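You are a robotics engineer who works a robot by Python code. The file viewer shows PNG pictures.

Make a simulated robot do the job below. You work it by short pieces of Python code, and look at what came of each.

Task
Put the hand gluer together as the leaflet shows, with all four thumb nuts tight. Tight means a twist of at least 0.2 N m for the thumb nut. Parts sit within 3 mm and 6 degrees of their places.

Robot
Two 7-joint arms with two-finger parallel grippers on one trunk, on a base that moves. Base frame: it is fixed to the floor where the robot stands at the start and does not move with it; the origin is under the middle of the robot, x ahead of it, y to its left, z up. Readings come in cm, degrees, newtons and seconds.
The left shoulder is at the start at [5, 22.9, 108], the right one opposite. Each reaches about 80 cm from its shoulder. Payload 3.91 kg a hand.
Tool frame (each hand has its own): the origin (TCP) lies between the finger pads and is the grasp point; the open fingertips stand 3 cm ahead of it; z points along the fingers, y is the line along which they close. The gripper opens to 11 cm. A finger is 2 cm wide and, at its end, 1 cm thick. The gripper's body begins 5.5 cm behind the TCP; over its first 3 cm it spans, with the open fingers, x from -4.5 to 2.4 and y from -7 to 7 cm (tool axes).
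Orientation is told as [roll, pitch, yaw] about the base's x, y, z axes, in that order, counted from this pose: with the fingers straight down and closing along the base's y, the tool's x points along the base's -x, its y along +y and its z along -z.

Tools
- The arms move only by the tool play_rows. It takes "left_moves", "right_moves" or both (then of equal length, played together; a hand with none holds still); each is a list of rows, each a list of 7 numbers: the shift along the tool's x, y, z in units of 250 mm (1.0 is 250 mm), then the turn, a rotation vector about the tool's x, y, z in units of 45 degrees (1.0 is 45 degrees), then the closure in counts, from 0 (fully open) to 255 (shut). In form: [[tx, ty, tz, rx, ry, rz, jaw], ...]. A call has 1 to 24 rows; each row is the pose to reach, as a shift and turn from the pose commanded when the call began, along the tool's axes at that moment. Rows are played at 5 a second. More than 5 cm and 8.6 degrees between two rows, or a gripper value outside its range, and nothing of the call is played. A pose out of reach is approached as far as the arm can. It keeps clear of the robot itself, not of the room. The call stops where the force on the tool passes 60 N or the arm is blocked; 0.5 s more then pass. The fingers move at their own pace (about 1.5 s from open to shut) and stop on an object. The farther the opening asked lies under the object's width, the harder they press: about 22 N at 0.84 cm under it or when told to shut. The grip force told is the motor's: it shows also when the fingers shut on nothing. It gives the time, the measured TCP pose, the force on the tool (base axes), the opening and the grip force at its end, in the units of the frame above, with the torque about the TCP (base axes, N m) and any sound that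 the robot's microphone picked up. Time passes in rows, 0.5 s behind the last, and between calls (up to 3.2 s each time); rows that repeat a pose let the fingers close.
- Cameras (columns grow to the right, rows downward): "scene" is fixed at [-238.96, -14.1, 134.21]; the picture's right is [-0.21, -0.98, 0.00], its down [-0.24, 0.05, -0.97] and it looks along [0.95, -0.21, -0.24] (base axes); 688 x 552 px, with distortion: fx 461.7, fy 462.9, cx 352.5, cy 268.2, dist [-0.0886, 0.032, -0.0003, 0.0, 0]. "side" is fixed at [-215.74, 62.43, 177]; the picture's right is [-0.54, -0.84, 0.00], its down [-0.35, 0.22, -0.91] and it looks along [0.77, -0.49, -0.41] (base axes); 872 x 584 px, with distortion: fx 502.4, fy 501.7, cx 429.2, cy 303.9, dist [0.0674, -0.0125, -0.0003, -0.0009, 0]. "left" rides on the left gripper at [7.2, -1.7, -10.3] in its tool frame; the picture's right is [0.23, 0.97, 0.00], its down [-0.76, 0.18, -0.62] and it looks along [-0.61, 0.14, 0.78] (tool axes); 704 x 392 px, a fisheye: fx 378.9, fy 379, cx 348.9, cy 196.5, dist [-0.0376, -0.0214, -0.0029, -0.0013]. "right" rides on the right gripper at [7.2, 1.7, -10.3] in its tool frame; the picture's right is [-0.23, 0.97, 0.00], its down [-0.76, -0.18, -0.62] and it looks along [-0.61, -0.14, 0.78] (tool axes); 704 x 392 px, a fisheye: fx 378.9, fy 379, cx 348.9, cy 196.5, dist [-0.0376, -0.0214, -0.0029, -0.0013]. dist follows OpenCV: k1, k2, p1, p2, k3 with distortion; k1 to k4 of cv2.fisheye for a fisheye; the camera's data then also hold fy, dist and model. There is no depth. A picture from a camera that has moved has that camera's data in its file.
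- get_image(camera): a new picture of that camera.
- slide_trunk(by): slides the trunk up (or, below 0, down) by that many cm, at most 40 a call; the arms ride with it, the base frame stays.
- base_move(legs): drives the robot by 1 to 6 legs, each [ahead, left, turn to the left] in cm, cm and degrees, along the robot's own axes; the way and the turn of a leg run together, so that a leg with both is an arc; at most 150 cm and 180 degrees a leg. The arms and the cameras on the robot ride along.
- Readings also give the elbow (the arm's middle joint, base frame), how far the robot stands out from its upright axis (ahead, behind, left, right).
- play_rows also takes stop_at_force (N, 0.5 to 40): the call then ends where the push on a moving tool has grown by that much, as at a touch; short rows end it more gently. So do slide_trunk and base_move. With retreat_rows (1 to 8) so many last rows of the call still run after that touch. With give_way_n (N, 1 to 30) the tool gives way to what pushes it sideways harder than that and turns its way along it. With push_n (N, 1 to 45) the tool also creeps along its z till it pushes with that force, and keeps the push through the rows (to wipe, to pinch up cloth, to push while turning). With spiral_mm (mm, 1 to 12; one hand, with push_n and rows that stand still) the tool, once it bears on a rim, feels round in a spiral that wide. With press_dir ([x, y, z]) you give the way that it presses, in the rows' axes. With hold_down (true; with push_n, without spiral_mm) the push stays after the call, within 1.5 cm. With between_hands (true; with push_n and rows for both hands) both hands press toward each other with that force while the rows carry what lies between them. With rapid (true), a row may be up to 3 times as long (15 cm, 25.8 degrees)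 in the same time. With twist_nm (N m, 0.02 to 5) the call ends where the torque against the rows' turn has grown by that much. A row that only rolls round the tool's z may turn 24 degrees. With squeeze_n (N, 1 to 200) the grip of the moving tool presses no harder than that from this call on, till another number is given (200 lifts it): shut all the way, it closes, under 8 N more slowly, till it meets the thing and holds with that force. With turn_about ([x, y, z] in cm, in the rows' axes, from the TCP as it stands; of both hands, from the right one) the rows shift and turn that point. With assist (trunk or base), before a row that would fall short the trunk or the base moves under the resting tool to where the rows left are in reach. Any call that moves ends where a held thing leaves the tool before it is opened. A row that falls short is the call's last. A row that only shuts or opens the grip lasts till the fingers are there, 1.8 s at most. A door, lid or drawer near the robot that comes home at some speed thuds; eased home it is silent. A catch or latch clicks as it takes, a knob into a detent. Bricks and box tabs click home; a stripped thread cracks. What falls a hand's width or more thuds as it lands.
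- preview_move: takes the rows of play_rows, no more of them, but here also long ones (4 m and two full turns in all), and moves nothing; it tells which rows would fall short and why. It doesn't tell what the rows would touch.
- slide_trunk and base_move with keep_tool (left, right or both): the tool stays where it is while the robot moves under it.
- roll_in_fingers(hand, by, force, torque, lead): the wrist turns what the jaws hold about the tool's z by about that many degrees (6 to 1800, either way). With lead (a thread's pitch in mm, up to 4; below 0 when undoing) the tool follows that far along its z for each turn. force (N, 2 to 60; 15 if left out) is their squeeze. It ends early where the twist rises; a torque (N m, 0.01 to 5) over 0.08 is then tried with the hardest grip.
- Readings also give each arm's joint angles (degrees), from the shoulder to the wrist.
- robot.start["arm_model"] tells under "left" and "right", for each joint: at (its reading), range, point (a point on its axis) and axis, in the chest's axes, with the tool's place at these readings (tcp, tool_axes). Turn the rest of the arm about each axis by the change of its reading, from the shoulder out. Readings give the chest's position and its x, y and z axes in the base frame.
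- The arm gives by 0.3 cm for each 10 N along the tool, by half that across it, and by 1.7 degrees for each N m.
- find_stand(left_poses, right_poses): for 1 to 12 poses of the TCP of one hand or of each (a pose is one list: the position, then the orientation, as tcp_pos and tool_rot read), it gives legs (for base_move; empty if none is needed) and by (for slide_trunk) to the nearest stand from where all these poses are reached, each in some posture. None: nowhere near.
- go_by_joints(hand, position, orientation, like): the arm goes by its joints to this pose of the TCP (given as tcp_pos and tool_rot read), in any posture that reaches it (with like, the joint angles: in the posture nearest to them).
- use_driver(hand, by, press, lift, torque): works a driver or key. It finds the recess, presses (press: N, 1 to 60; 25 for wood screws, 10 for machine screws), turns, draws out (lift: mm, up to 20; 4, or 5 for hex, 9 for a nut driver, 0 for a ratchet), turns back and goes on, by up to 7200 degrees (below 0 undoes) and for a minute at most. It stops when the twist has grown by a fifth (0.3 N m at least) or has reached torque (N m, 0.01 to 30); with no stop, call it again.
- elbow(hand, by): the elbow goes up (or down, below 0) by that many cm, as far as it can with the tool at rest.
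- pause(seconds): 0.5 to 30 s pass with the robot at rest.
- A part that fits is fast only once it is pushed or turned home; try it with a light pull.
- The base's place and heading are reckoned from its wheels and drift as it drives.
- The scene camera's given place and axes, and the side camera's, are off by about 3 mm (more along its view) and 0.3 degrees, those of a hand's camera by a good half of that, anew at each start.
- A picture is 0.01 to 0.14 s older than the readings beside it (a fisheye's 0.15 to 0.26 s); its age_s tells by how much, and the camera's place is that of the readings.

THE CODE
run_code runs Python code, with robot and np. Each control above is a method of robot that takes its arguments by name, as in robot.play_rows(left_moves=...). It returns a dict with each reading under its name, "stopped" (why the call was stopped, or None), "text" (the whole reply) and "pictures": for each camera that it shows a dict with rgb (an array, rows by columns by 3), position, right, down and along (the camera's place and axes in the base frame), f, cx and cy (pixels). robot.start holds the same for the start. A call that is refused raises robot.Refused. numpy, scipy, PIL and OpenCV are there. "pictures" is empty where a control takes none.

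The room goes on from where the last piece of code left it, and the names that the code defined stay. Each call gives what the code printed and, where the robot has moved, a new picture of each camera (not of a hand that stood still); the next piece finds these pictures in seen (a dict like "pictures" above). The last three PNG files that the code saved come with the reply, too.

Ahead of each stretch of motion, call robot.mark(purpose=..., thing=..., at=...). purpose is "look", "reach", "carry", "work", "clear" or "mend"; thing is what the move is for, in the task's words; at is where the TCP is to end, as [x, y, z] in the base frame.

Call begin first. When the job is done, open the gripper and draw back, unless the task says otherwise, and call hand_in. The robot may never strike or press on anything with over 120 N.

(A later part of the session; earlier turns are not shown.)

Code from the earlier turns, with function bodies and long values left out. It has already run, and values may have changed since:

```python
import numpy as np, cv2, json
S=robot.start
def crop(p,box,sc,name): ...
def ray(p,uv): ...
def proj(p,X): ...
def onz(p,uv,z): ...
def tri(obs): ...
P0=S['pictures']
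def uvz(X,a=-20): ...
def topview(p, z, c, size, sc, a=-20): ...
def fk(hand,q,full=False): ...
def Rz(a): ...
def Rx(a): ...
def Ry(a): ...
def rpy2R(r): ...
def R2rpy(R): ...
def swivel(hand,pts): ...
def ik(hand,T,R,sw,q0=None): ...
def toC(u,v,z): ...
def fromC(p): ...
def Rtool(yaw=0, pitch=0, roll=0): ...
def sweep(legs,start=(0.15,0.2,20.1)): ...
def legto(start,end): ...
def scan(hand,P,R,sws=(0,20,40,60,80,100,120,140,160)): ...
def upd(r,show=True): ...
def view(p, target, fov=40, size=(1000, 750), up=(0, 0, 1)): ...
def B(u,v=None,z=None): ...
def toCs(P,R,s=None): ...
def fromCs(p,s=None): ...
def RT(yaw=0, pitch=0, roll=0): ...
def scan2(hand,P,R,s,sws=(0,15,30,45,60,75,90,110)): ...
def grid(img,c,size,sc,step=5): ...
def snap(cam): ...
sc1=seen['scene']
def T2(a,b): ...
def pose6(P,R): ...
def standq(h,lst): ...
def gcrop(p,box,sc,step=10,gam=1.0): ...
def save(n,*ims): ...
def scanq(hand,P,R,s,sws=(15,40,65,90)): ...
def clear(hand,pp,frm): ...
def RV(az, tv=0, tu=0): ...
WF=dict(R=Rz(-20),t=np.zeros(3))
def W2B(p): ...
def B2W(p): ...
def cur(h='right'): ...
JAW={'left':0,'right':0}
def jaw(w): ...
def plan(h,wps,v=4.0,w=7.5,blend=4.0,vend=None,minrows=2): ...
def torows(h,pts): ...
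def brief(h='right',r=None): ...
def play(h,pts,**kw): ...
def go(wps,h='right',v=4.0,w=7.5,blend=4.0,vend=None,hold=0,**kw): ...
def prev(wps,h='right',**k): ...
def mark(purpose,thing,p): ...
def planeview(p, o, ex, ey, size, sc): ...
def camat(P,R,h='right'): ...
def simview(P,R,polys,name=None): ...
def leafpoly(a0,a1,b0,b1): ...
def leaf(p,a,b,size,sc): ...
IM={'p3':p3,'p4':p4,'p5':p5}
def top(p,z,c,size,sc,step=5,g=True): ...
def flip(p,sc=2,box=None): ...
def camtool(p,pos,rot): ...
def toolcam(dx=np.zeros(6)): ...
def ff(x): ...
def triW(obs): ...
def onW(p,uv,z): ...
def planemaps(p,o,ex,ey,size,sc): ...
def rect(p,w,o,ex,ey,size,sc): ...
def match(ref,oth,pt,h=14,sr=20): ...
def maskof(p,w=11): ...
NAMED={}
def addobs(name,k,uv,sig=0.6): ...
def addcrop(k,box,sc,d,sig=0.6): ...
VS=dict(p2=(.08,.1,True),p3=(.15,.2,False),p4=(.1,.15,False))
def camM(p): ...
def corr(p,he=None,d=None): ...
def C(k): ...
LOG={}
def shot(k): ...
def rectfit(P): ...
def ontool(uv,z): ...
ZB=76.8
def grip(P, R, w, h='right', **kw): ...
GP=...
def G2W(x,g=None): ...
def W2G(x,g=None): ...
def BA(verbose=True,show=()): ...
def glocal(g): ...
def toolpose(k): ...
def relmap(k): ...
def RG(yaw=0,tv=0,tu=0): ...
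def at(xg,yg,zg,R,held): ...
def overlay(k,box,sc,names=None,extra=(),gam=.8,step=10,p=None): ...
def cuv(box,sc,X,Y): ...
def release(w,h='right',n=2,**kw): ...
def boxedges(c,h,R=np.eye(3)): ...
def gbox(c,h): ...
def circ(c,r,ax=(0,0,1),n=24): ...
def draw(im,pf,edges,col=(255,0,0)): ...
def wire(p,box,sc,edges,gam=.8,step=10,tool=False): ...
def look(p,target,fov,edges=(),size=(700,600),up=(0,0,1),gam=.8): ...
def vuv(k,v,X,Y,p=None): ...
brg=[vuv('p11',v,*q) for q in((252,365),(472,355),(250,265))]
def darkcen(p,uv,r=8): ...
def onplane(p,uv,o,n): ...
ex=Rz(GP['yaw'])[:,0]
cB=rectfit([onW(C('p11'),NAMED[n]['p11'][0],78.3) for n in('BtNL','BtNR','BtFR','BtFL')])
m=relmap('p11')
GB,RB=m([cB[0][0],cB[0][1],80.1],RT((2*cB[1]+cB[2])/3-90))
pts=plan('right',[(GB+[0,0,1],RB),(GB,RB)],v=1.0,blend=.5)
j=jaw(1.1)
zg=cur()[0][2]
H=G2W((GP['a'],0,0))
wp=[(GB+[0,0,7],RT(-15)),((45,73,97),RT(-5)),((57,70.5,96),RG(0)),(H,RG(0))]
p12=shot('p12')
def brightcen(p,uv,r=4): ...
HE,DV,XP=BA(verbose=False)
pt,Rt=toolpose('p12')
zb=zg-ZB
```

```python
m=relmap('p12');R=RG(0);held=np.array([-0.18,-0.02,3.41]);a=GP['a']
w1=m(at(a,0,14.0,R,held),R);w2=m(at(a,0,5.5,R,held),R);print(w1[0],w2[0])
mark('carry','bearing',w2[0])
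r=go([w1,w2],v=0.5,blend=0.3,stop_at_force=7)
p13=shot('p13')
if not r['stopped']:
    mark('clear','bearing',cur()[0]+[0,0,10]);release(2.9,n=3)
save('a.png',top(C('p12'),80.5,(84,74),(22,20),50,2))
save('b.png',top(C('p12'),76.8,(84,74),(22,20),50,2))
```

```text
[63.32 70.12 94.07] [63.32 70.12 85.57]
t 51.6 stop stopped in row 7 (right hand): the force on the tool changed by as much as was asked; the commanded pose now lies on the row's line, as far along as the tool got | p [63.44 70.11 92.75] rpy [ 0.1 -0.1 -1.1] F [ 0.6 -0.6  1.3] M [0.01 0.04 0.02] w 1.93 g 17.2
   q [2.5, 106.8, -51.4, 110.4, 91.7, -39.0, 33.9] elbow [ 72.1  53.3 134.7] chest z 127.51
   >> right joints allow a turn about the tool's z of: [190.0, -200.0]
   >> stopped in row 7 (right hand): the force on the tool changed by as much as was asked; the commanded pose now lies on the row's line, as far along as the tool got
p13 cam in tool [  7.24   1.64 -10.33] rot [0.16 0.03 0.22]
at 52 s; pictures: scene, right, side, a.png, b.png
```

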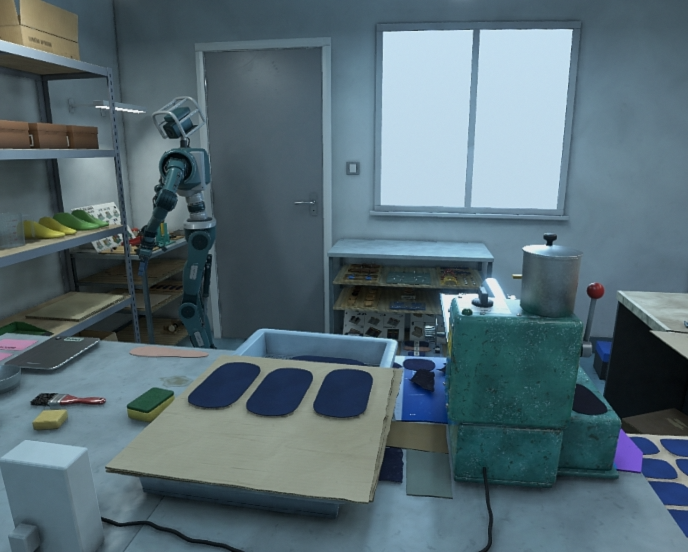

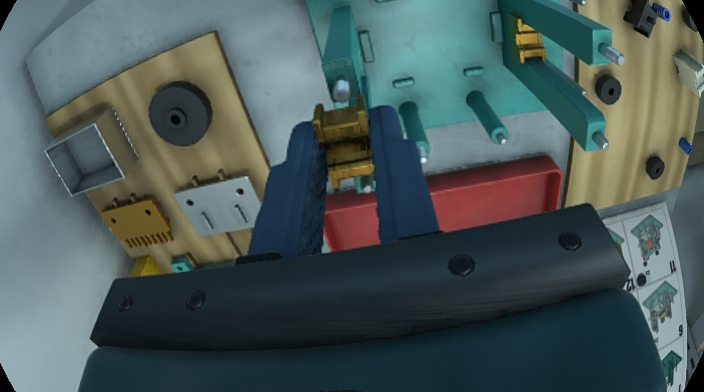

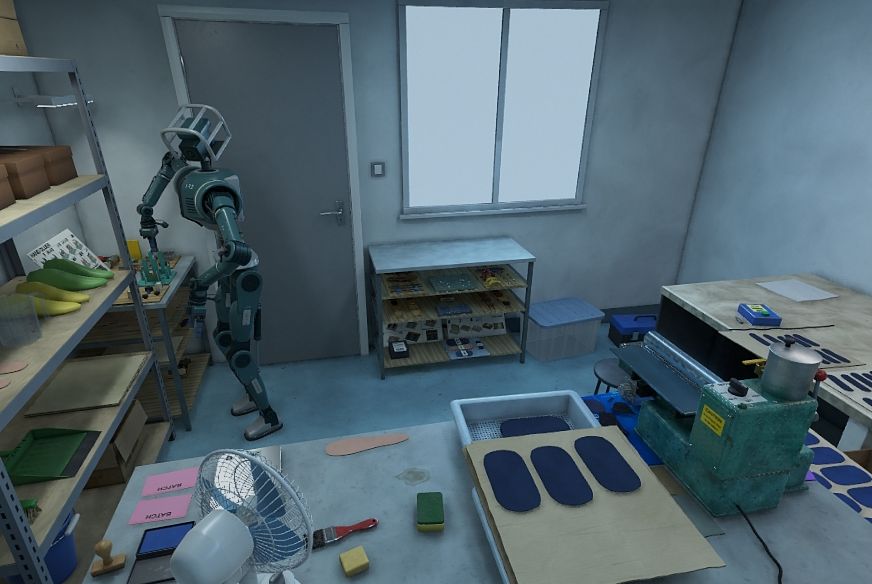

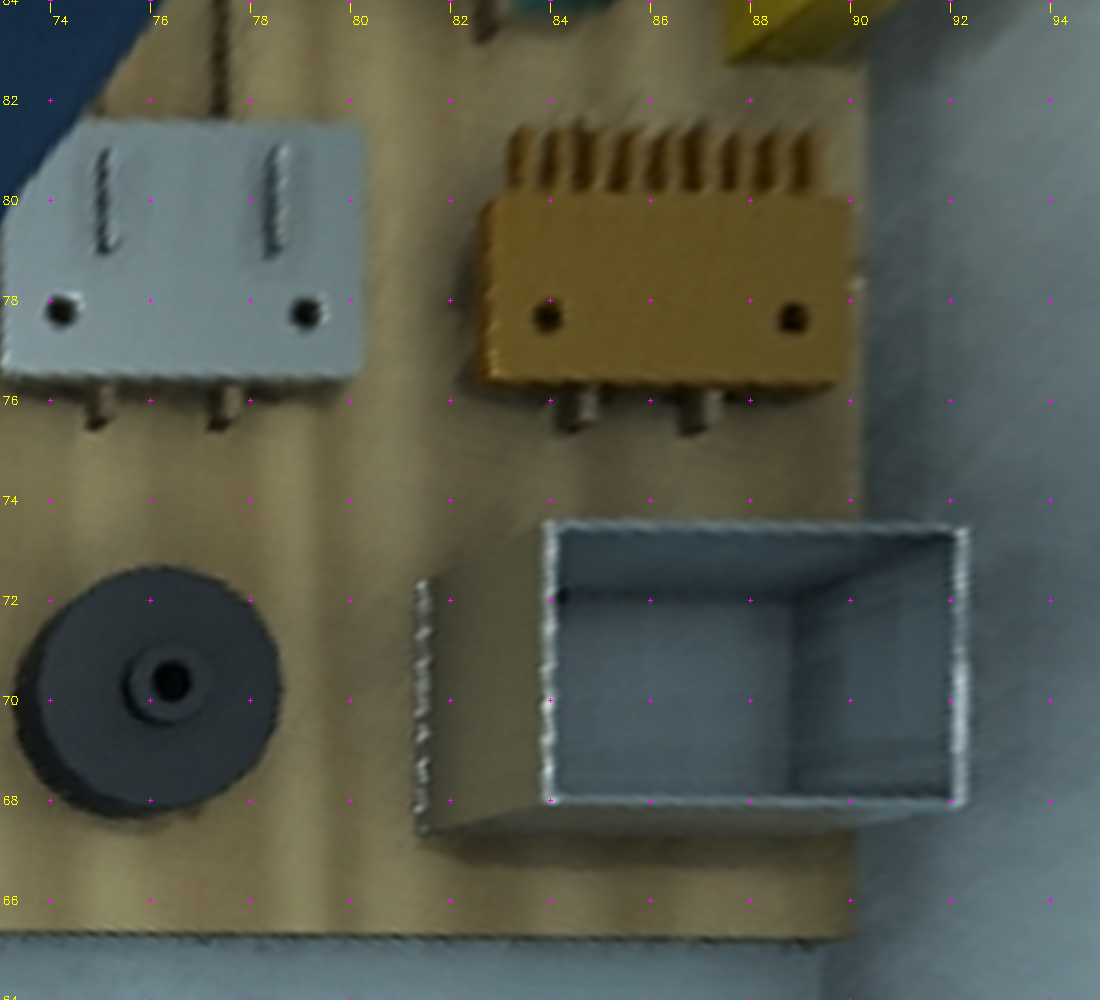

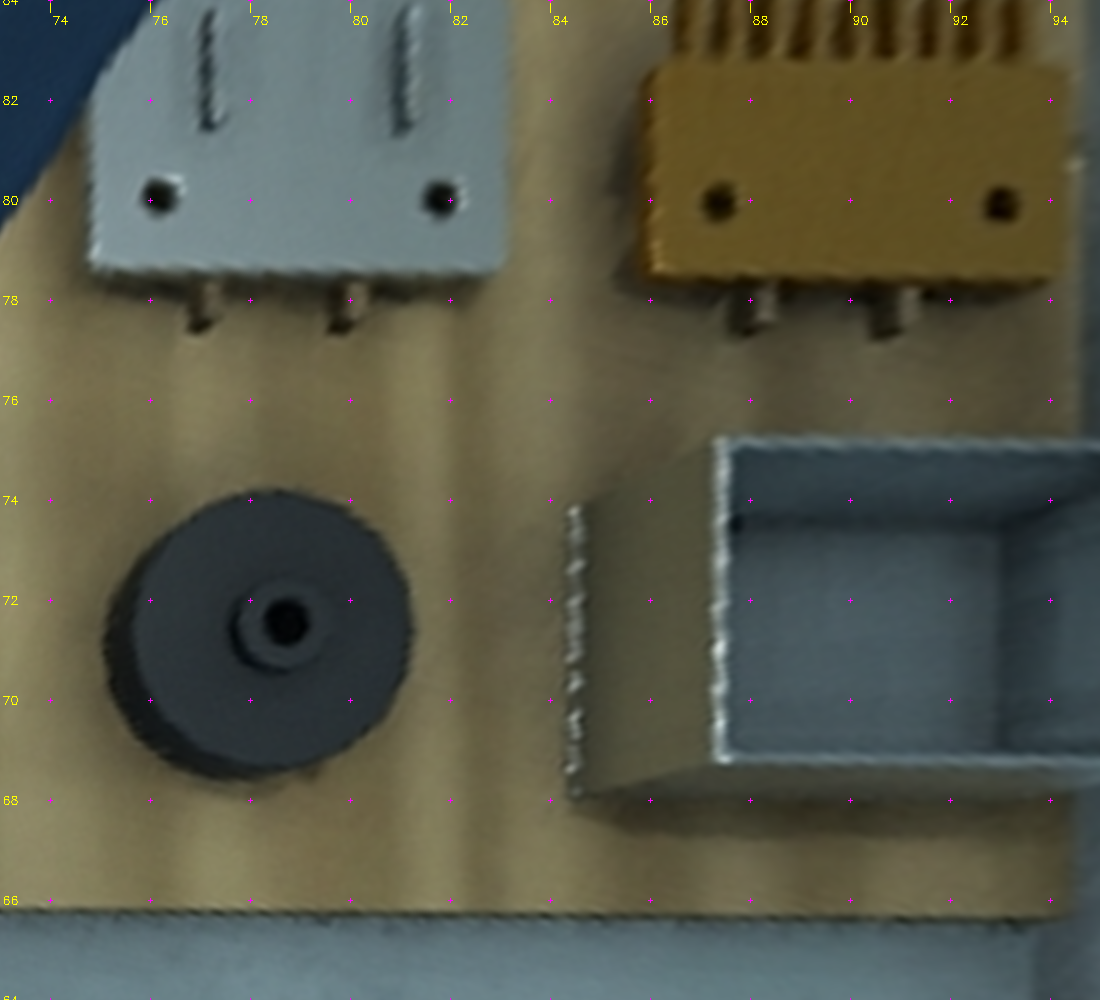

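```python
save('a.png',overlay('p13',(295,40,395,200),8,step=5,gam=.7))
save('b.png',overlay('p13',(380,0,640,170),5))
```

```text
at 52 s; pictures: a.png, b.png
```

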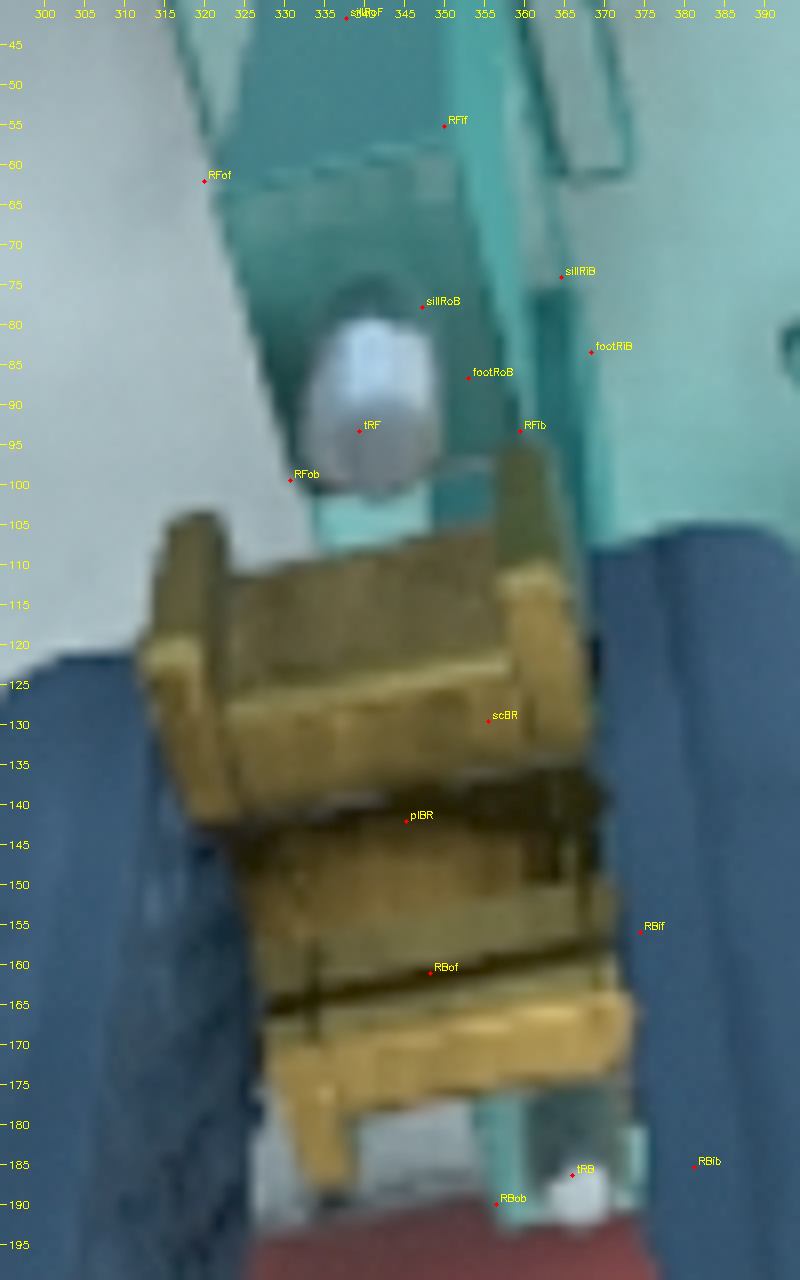

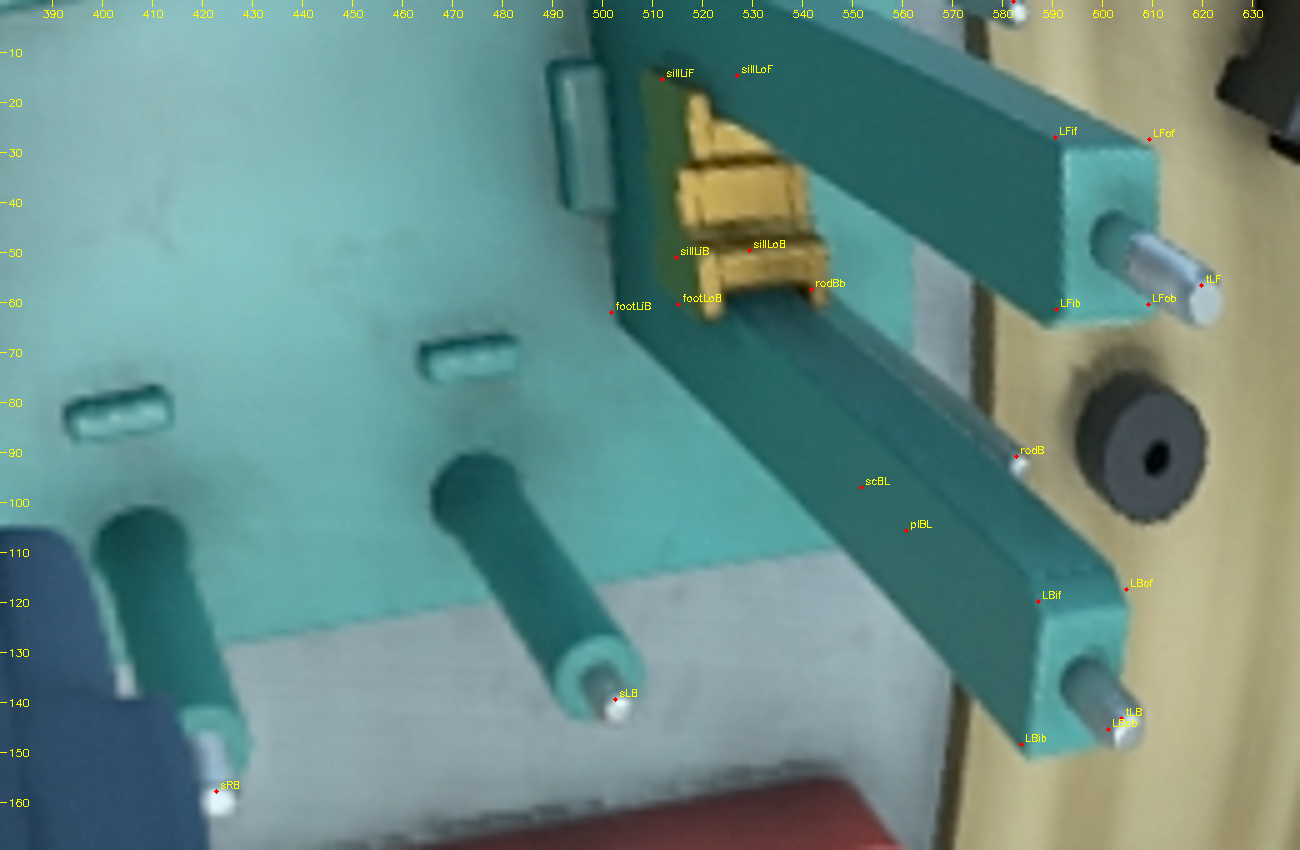

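```python
addcrop('p13',(295,40),8,dict(RFof=(216,196),RFif=(458,140),tRF=(373,440),tRB=(579,1197),RBob=(502,1232)),.7)
addcrop('p13',(380,0),5,dict(LFif=(1063,147),LFof=(1157,147),tLF=(1204,301),LBib=(1027,759),tLB=(1126,732),sLB=(617,709),sRB=(219,801),rodB=(1018,465),footLiB=(617,322)),.7)
addobs('n3','p13',darkcen(p13,(611,91),5),.6)
VS['p13']=(.12,.14,False)
HE,DV,XP=BA(verbose=False);print(DV['p13'],DV['p12'],HE)
for k in('p12','p13'):
    pt,Rt=toolpose(k);print(k,'tool by picture',pt,R2rpy(Rz(-90)@Rt),'reading',B2W(LOG[k]['pos']),'held in G',W2G(pt+Rt@held),GP['a'],GP['H'])
print([ontool(cuv((295,40),8,*q),3.41) for q in((167,520),(220,512),(495,447),(545,437),(230,577),(495,522))])
```

```text
[ 0.02 -0.05 -0.06 -0.08  0.04  0.08] [-0.13 -0.01  0.01 -0.03  0.01 -0.06] [ 0.09  0.08  0.01 -0.09  0.07  0.12]
p12 tool by picture [63.1  69.78 94.65] [-0.01 -0.02 -1.7 ] reading [63.23 69.95 94.61] held in G [ 5.74 -0.17 14.53] 5.824442945412335 12.549639549351287
p13 tool by picture [63.51 70.01 92.57] [-0.05  0.02 -1.24] reading [63.44 70.11 92.75] held in G [ 6.14  0.06 12.45] 5.824442945412335 12.549639549351287
[array([ 1.4 , -0.98,  3.41]), array([ 1.38, -0.71,  3.41]), array([1.41, 0.7 , 3.41]), array([1.41, 0.95, 3.41]), array([ 1.01, -0.76,  3.41]), array([1.  , 0.61, 3.41])]
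at 52 s; pictures: none, as the robot has not moved
```

```python
m=relmap('p13');R=RG(0);held=np.array([-0.2,-0.02,3.41]);a=GP['a']
w0=m(at(a+0.2,0.03,12.68,R,held),R);w1=m(at(a,0,12.7,R,held),R);w2=m(at(a,0,5.45,R,held),R);print(w1[0],w2[0])
mark('mend','bearing',w1[0])
play('right',[(w0[0],w0[1],JAW['right']),(w1[0],w1[1],JAW['right'])])
mark('carry','bearing',w2[0])
p,Rr=cur()
r=go([(p+w2[0]-w1[0],Rr)],v=0.5,stop_at_force=7)
p14=shot('p14')
```

```text
[63.13 70.03 93.  ] [63.13 70.03 85.75]
t 52.4 stop None | p [62.99 70.   92.96] rpy [ 0.1 -0.1 -1.1] F [-0.4  0.9 -0.9] M [0.02 0.04 0.  ] w 1.93 g 17.5
   q [2.5, 107.1, -51.1, 111.3, 91.3, -39.3, 34.9] elbow [ 72.   52.9 134.9] chest z 127.51
   >> right joints allow a turn about the tool's z of: [130.0, -200.0]
t 53.5 stop stopped in row 3 (right hand): the force on the tool changed by as much as was asked; the commanded pose now lies on the row's line, as far along as the tool got | p [63.12 69.98 92.75] rpy [ 0.2 -0.1 -1.1] F [-0.2 -0.3 -0.9] M [-0.01  0.01 -0.02] w 1.93 g 17.2
   q [2.4, 106.6, -51.0, 111.0, 90.8, -39.3, 35.1] elbow [ 71.9  53.2 134.9] chest z 127.5
   >> right joints allow a turn about the tool's z of: [130.0, -200.0]
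   >> stopped in row 3 (right hand): the force on the tool changed by as much as was asked; the commanded pose now lies on the row's line, as far along as the tool got
p14 cam in tool [  7.21   1.83 -10.35] rot [0.22 0.03 0.11]
at 54 s; pictures: scene, right, side
```

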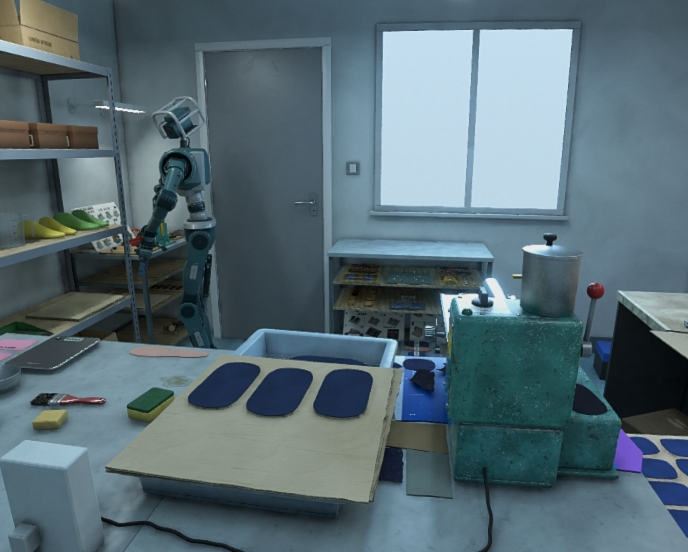

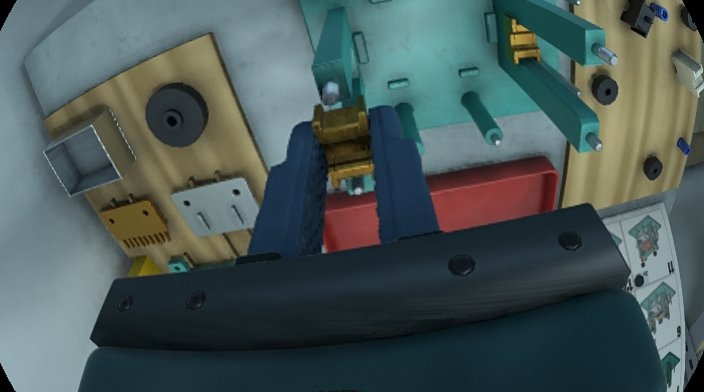

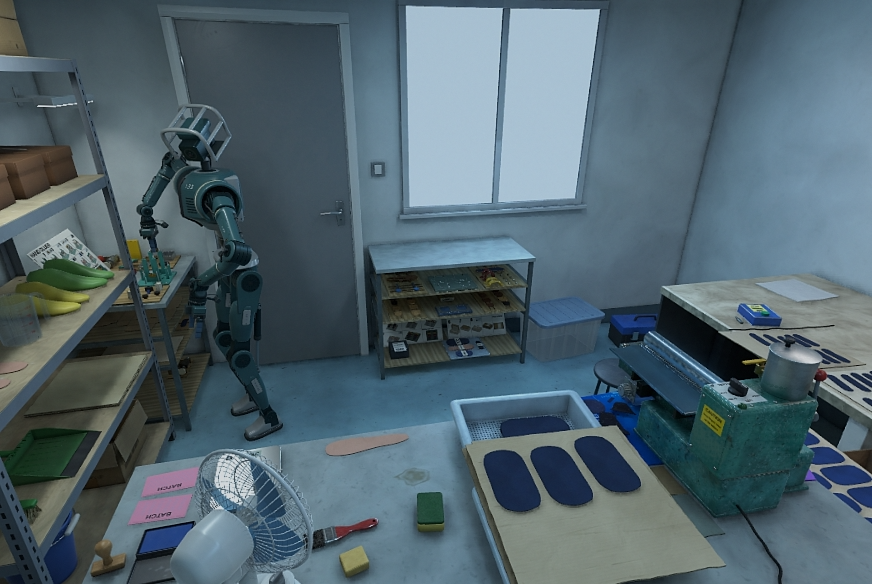

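```python
save('a.png',overlay('p14',(295,40,395,200),8,step=5,gam=.7))
save('b.png',overlay('p14',(380,0,640,170),5))
```

```text
at 54 s; pictures: a.png, b.png
```

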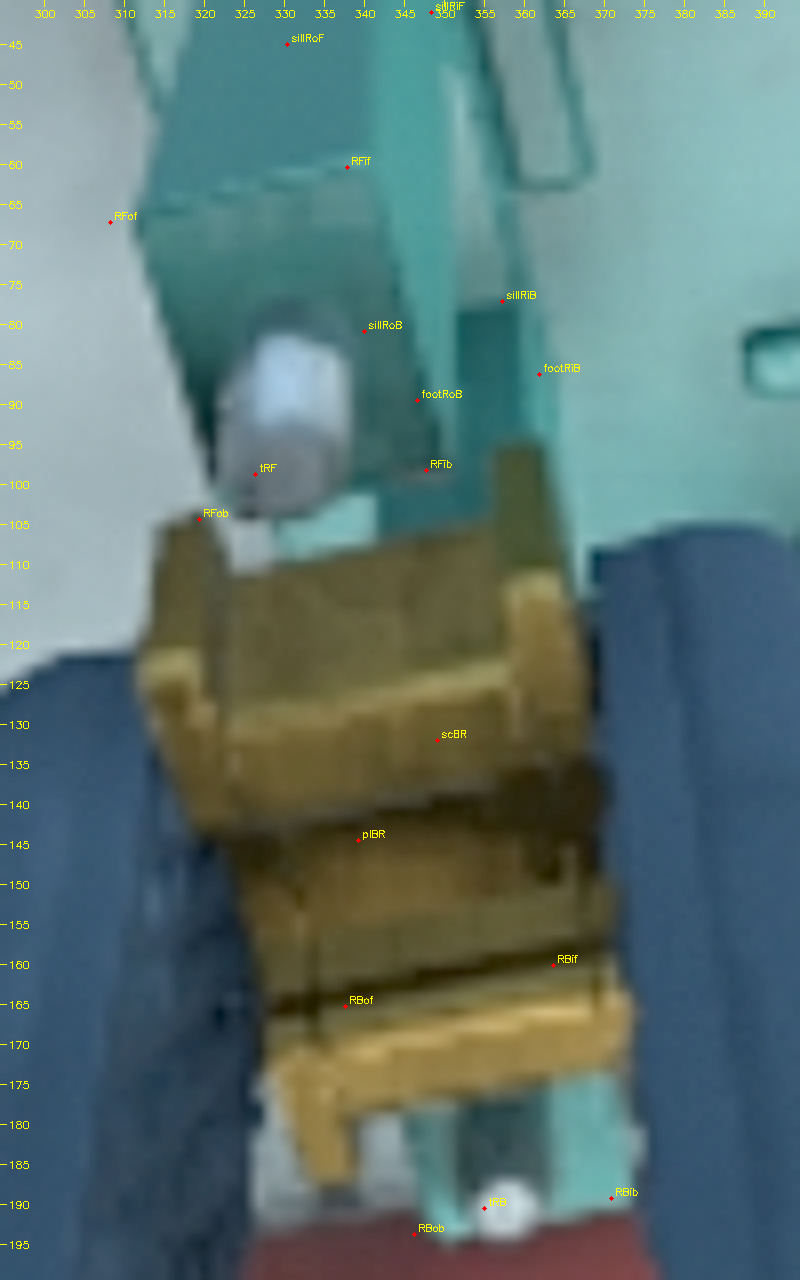

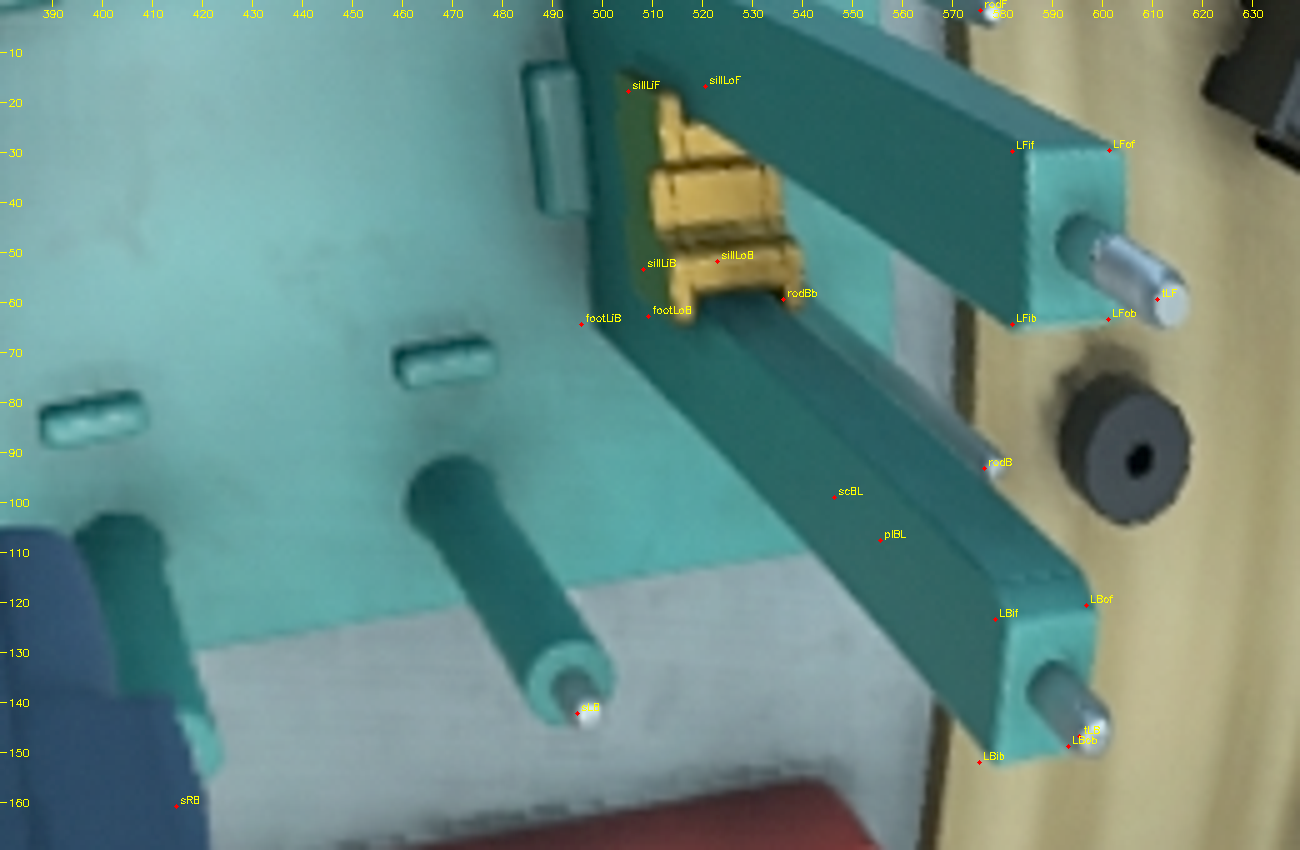

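```python
addcrop('p14',(295,40),8,dict(RFof=(134,222),RFif=(376,153),tRF=(280,466),tRB=(505,1208),RBob=(445,1246)),.7)
addcrop('p14',(380,0),5,dict(LFif=(1029,151),LFof=(1123,148),tLF=(1169,303),LBib=(993,764),tLB=(1093,737),sLB=(589,713),footLiB=(592,326)),.7)
addobs('n3','p14',darkcen(p14,(607.5,91),5),.6)
VS['p14']=(.12,.14,False)
HE,DV,XP=BA(verbose=False);print(DV['p14'])
pt,Rt=toolpose('p14');hg=W2G(pt+Rt@held);print('tool by picture',pt,R2rpy(Rz(-90)@Rt),'reading',cur()[0],'held in G',hg)
p,Rr=cur();d=Rz(GP['yaw'])@np.array([(GP['a']-hg[0])*.85,-hg[1]*.85,0]);print(d)
mark('mend','bearing',p+d-[0,0,7.1])
j=JAW['right'];pts=[(p+d*.5+[0,0,.12],Rr,j),(p+d+[0,0,.12],Rr,j),(p+d+[0,0,.1],Rr,j)]+[(p+d-[0,0,z],Rr,j) for z in np.r_[.1,.4,np.linspace(.9,6.9,13),7.05]]
r=play('right',pts,stop_at_force=7)
p15=shot('p15')
```

```text
[ 0.1  -0.01 -0.04 -0.07 -0.03 -0.03]
tool by picture [63.08 69.99 92.61] [-0.07 -0.02 -1.24] reading [63.12 69.98 92.75] held in G [ 5.73  0.06 12.48]
[ 0.07 -0.05  0.  ]
t 57.8 stop None | p [63.12 70.08 85.73] rpy [-0.1 -0.3 -1.1] F [-0.3  1.8 -0.2] M [ 0.06 -0.01  0.01] w 1.93 g 17.7
   q [-0.4, 94.1, -50.7, 102.6, 80.8, -39.0, 37.8] elbow [ 72.6  53.7 128. ] chest z 127.51
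   >> right joints allow a turn about the tool's z of: [130.0, -210.0]
p15 cam in tool [  7.29   1.71 -10.46] rot [-0.12  0.02  0.05]
at 58 s; pictures: scene, right, side
```

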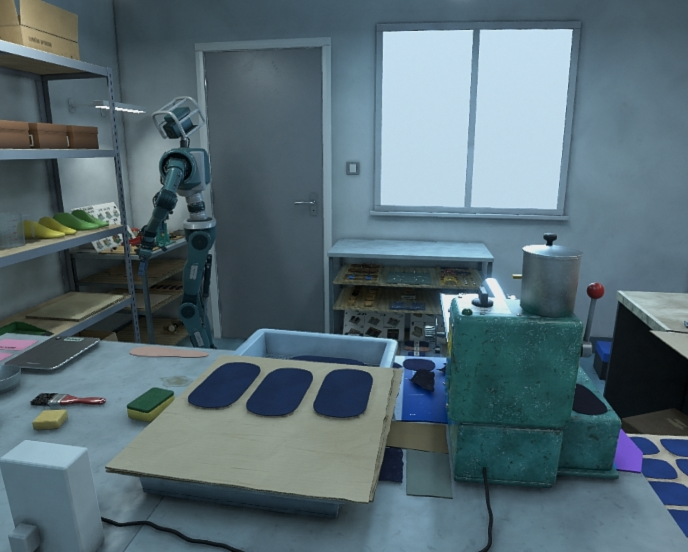

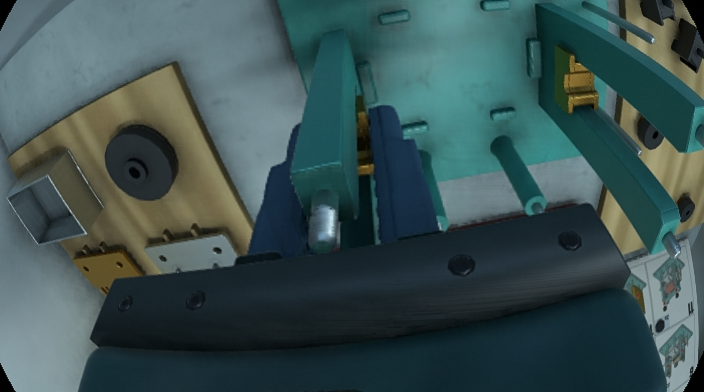

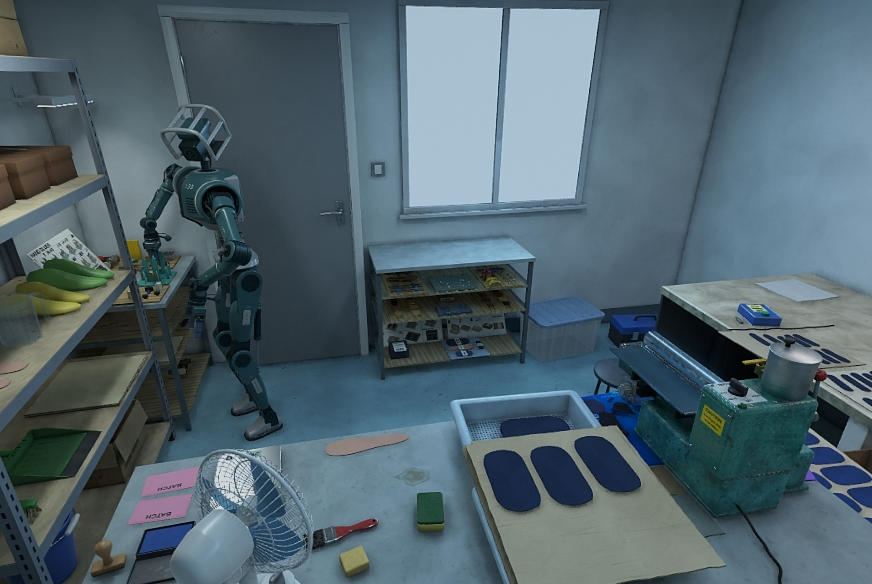

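```python
mark('clear','bearing',cur()[0]+[0,0,10]);release(2.9,n=3)
p16=shot('p16')
sdv=snap('side');scv=snap('scene')
def handview(p,h,fov=7):
    P,R=cur(h);c=P+R@[1,0,-8]
    e=boxedges(P+R@[-1.05,0,-7],(3.45,7,1.5),R)+boxedges(P+R@[7.2,1.7 if h=='right' else -1.7,-10.3],(.3,.3,.3),R)+[(P+R@[0,0,3],P+R@[0,0,-19])]
    return look(p,c,fov,e,(600,600),gam=.6)[0]
save('a.png',handview(sdv,'left',9),handview(scv,'left',9))
save('b.png',handview(sdv,'right'),handview(scv,'right'))
def handview0(p,P,rot,h,fov=7):
    P=B2W(P);R=WF['R'].T@rpy2R(rot);c=P+R@[1,0,-8]
    e=boxedges(P+R@[-1.05,0,-7],(3.45,7,1.5),R)+boxedges(P+R@[7.2,1.7 if h=='right' else -1.7,-10.3],(.3,.3,.3),R)+[(P+R@[0,0,3],P+R@[0,0,-19])]
    return look(p,c,fov,e,(600,600),gam=.6)[0]
save('c.png',handview0(sc1,[38.01,-19.13,104.04],[0.2,-32,-.1],'right',8),handview0(P0['side'],S['left_tcp_pos'],S['left_tool_rot'],'left',8))
```

```text
t 58.8 stop None | p [63.07 69.99 85.62] rpy [ 0.   0.3 -1.1] F [-0.1  0.1  0.3] M [ 0.   -0.01  0.  ] w 2.96 g 0.0
   q [-0.3, 94.0, -50.7, 102.4, 81.3, -39.7, 37.2] elbow [ 72.5  53.6 128.1] chest z 127.51
   >> right_mean force: [0.35, 0.69, 0.1]
   >> right joints allow a turn about the tool's z of: [130.0, -210.0]
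p16 cam in tool [  7.38   1.72 -10.5 ] rot [0.05 0.09 0.2 ]
at 59 s; pictures: scene, right, side, a.png, b.png, c.png
```

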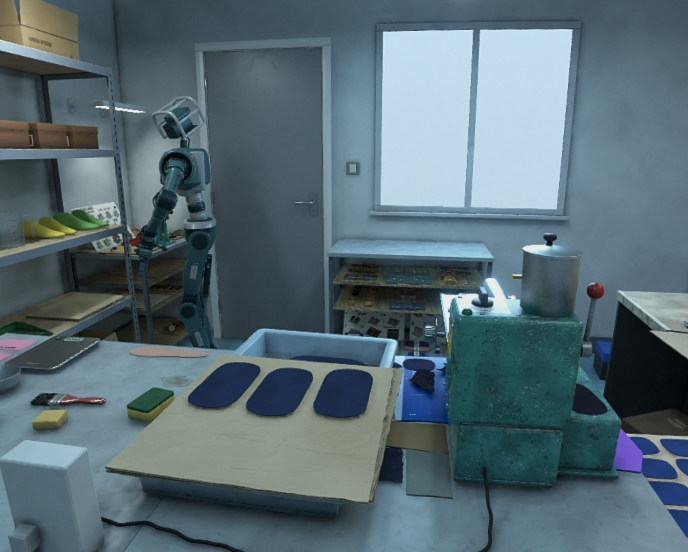

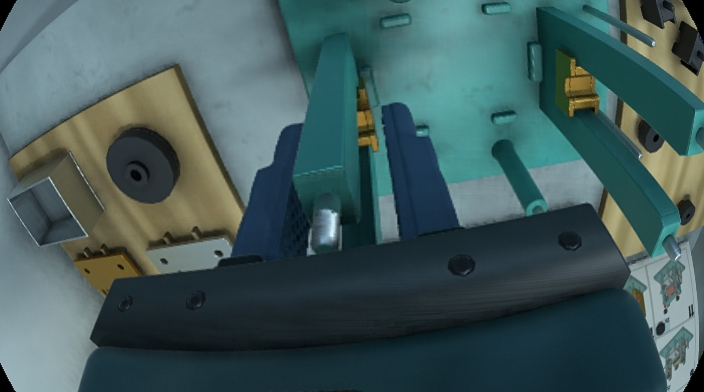

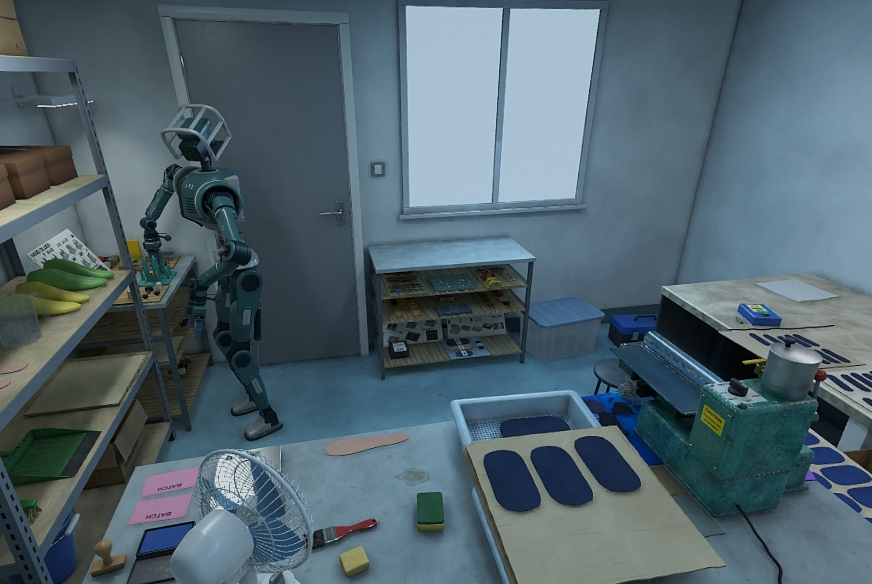

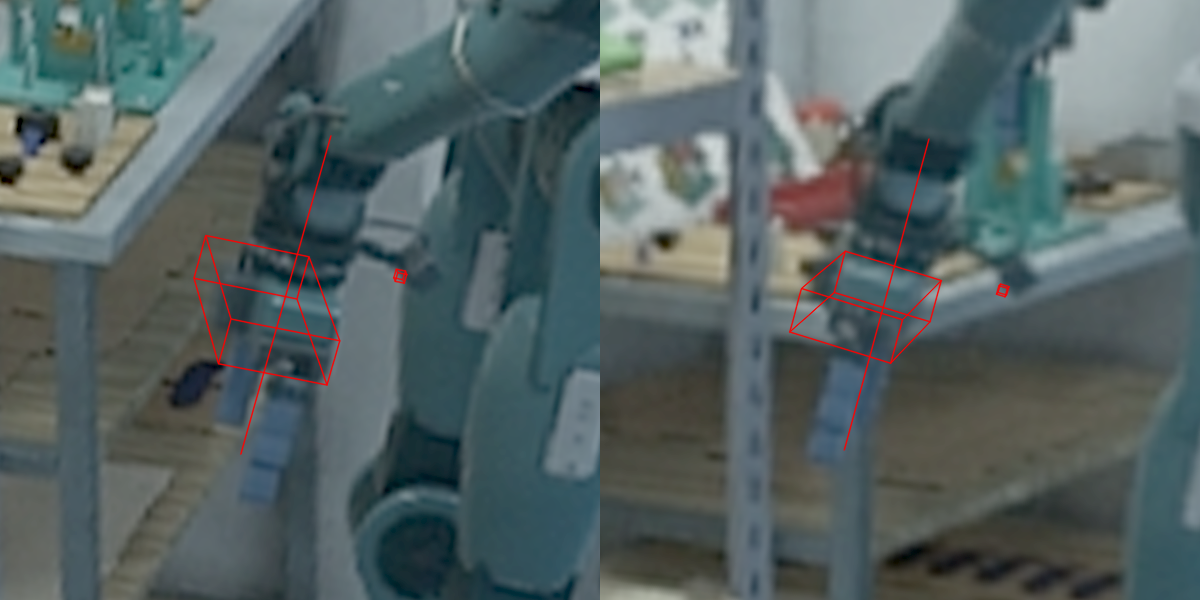

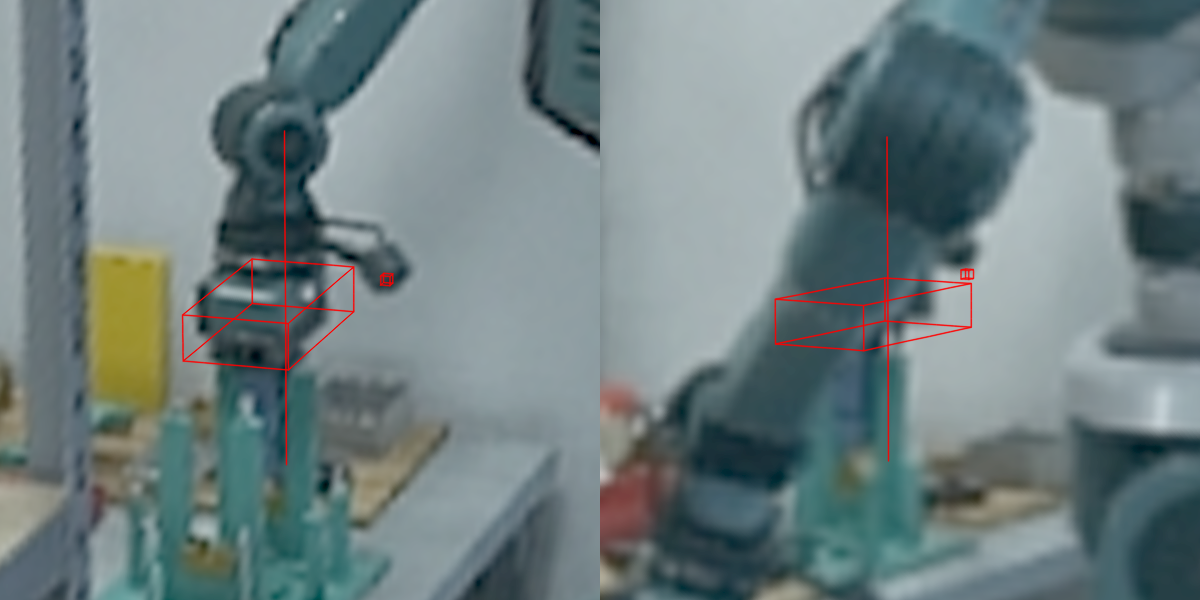

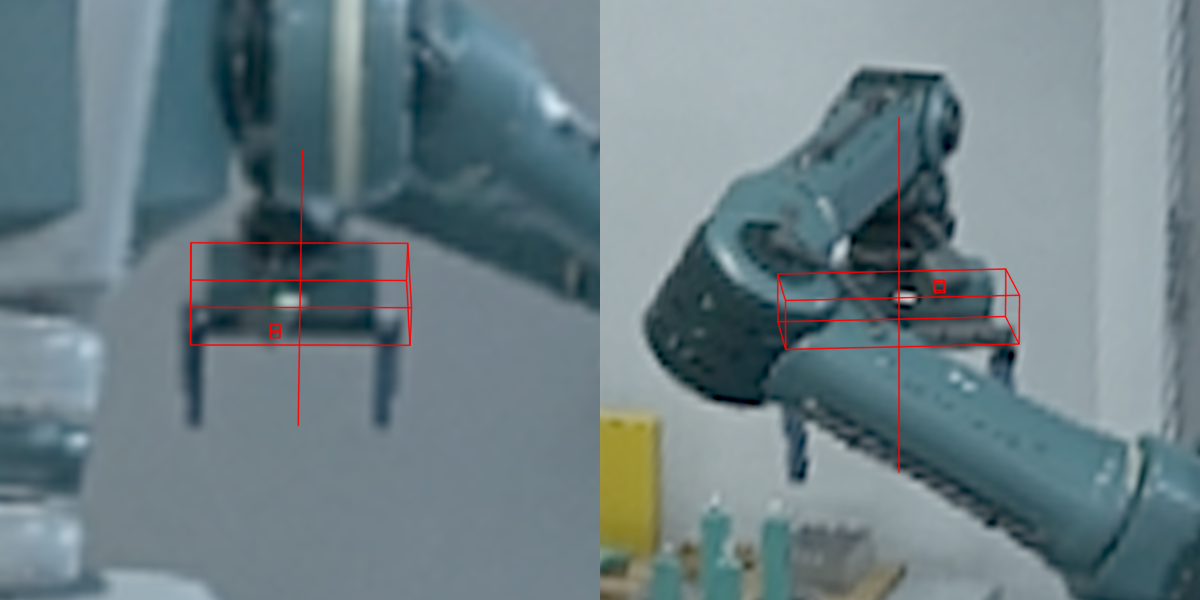

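```python
p,R=cur();T0=np.array([87.0,70.7,87.5])
wp=[(p+[0,0,11],R),((72,70,96.5),RG(-35),jaw(5)),(T0,RG(-90),jaw(7.6))]
prev(wp+[(T0-[0,0,5.7],None)])
mark('reach','glue trough',T0-[0,0,5.5])
go(wp,blend=2.5,hold=2)
p17=shot('p17')
save('a.png',top(p17,80.5,(86,72),(20,18),55,2))
```

```text
18 rows: every row is in reach
t 62.7 stop None | p [87.29 70.71 87.5 ] rpy [  0.1  -0.1 -91.2] F [1.3 1.2 0.2] M [ 0.   -0.03  0.06] w 7.84 g 0.1
   q [10.0, 91.7, -71.9, 54.6, 138.6, -45.3, 55.1] elbow [ 72.6  53.3 126.4] chest z 127.51
   >> right_mean force: [0.13, 0.04, -0.61]
   >> right joints allow a turn about the tool's z of: [110.0, -220.0]
p17 cam in tool [  7.35   1.7  -10.42] rot [0.06 0.12 0.09]
at 63 s; pictures: scene, right, side, a.png
```

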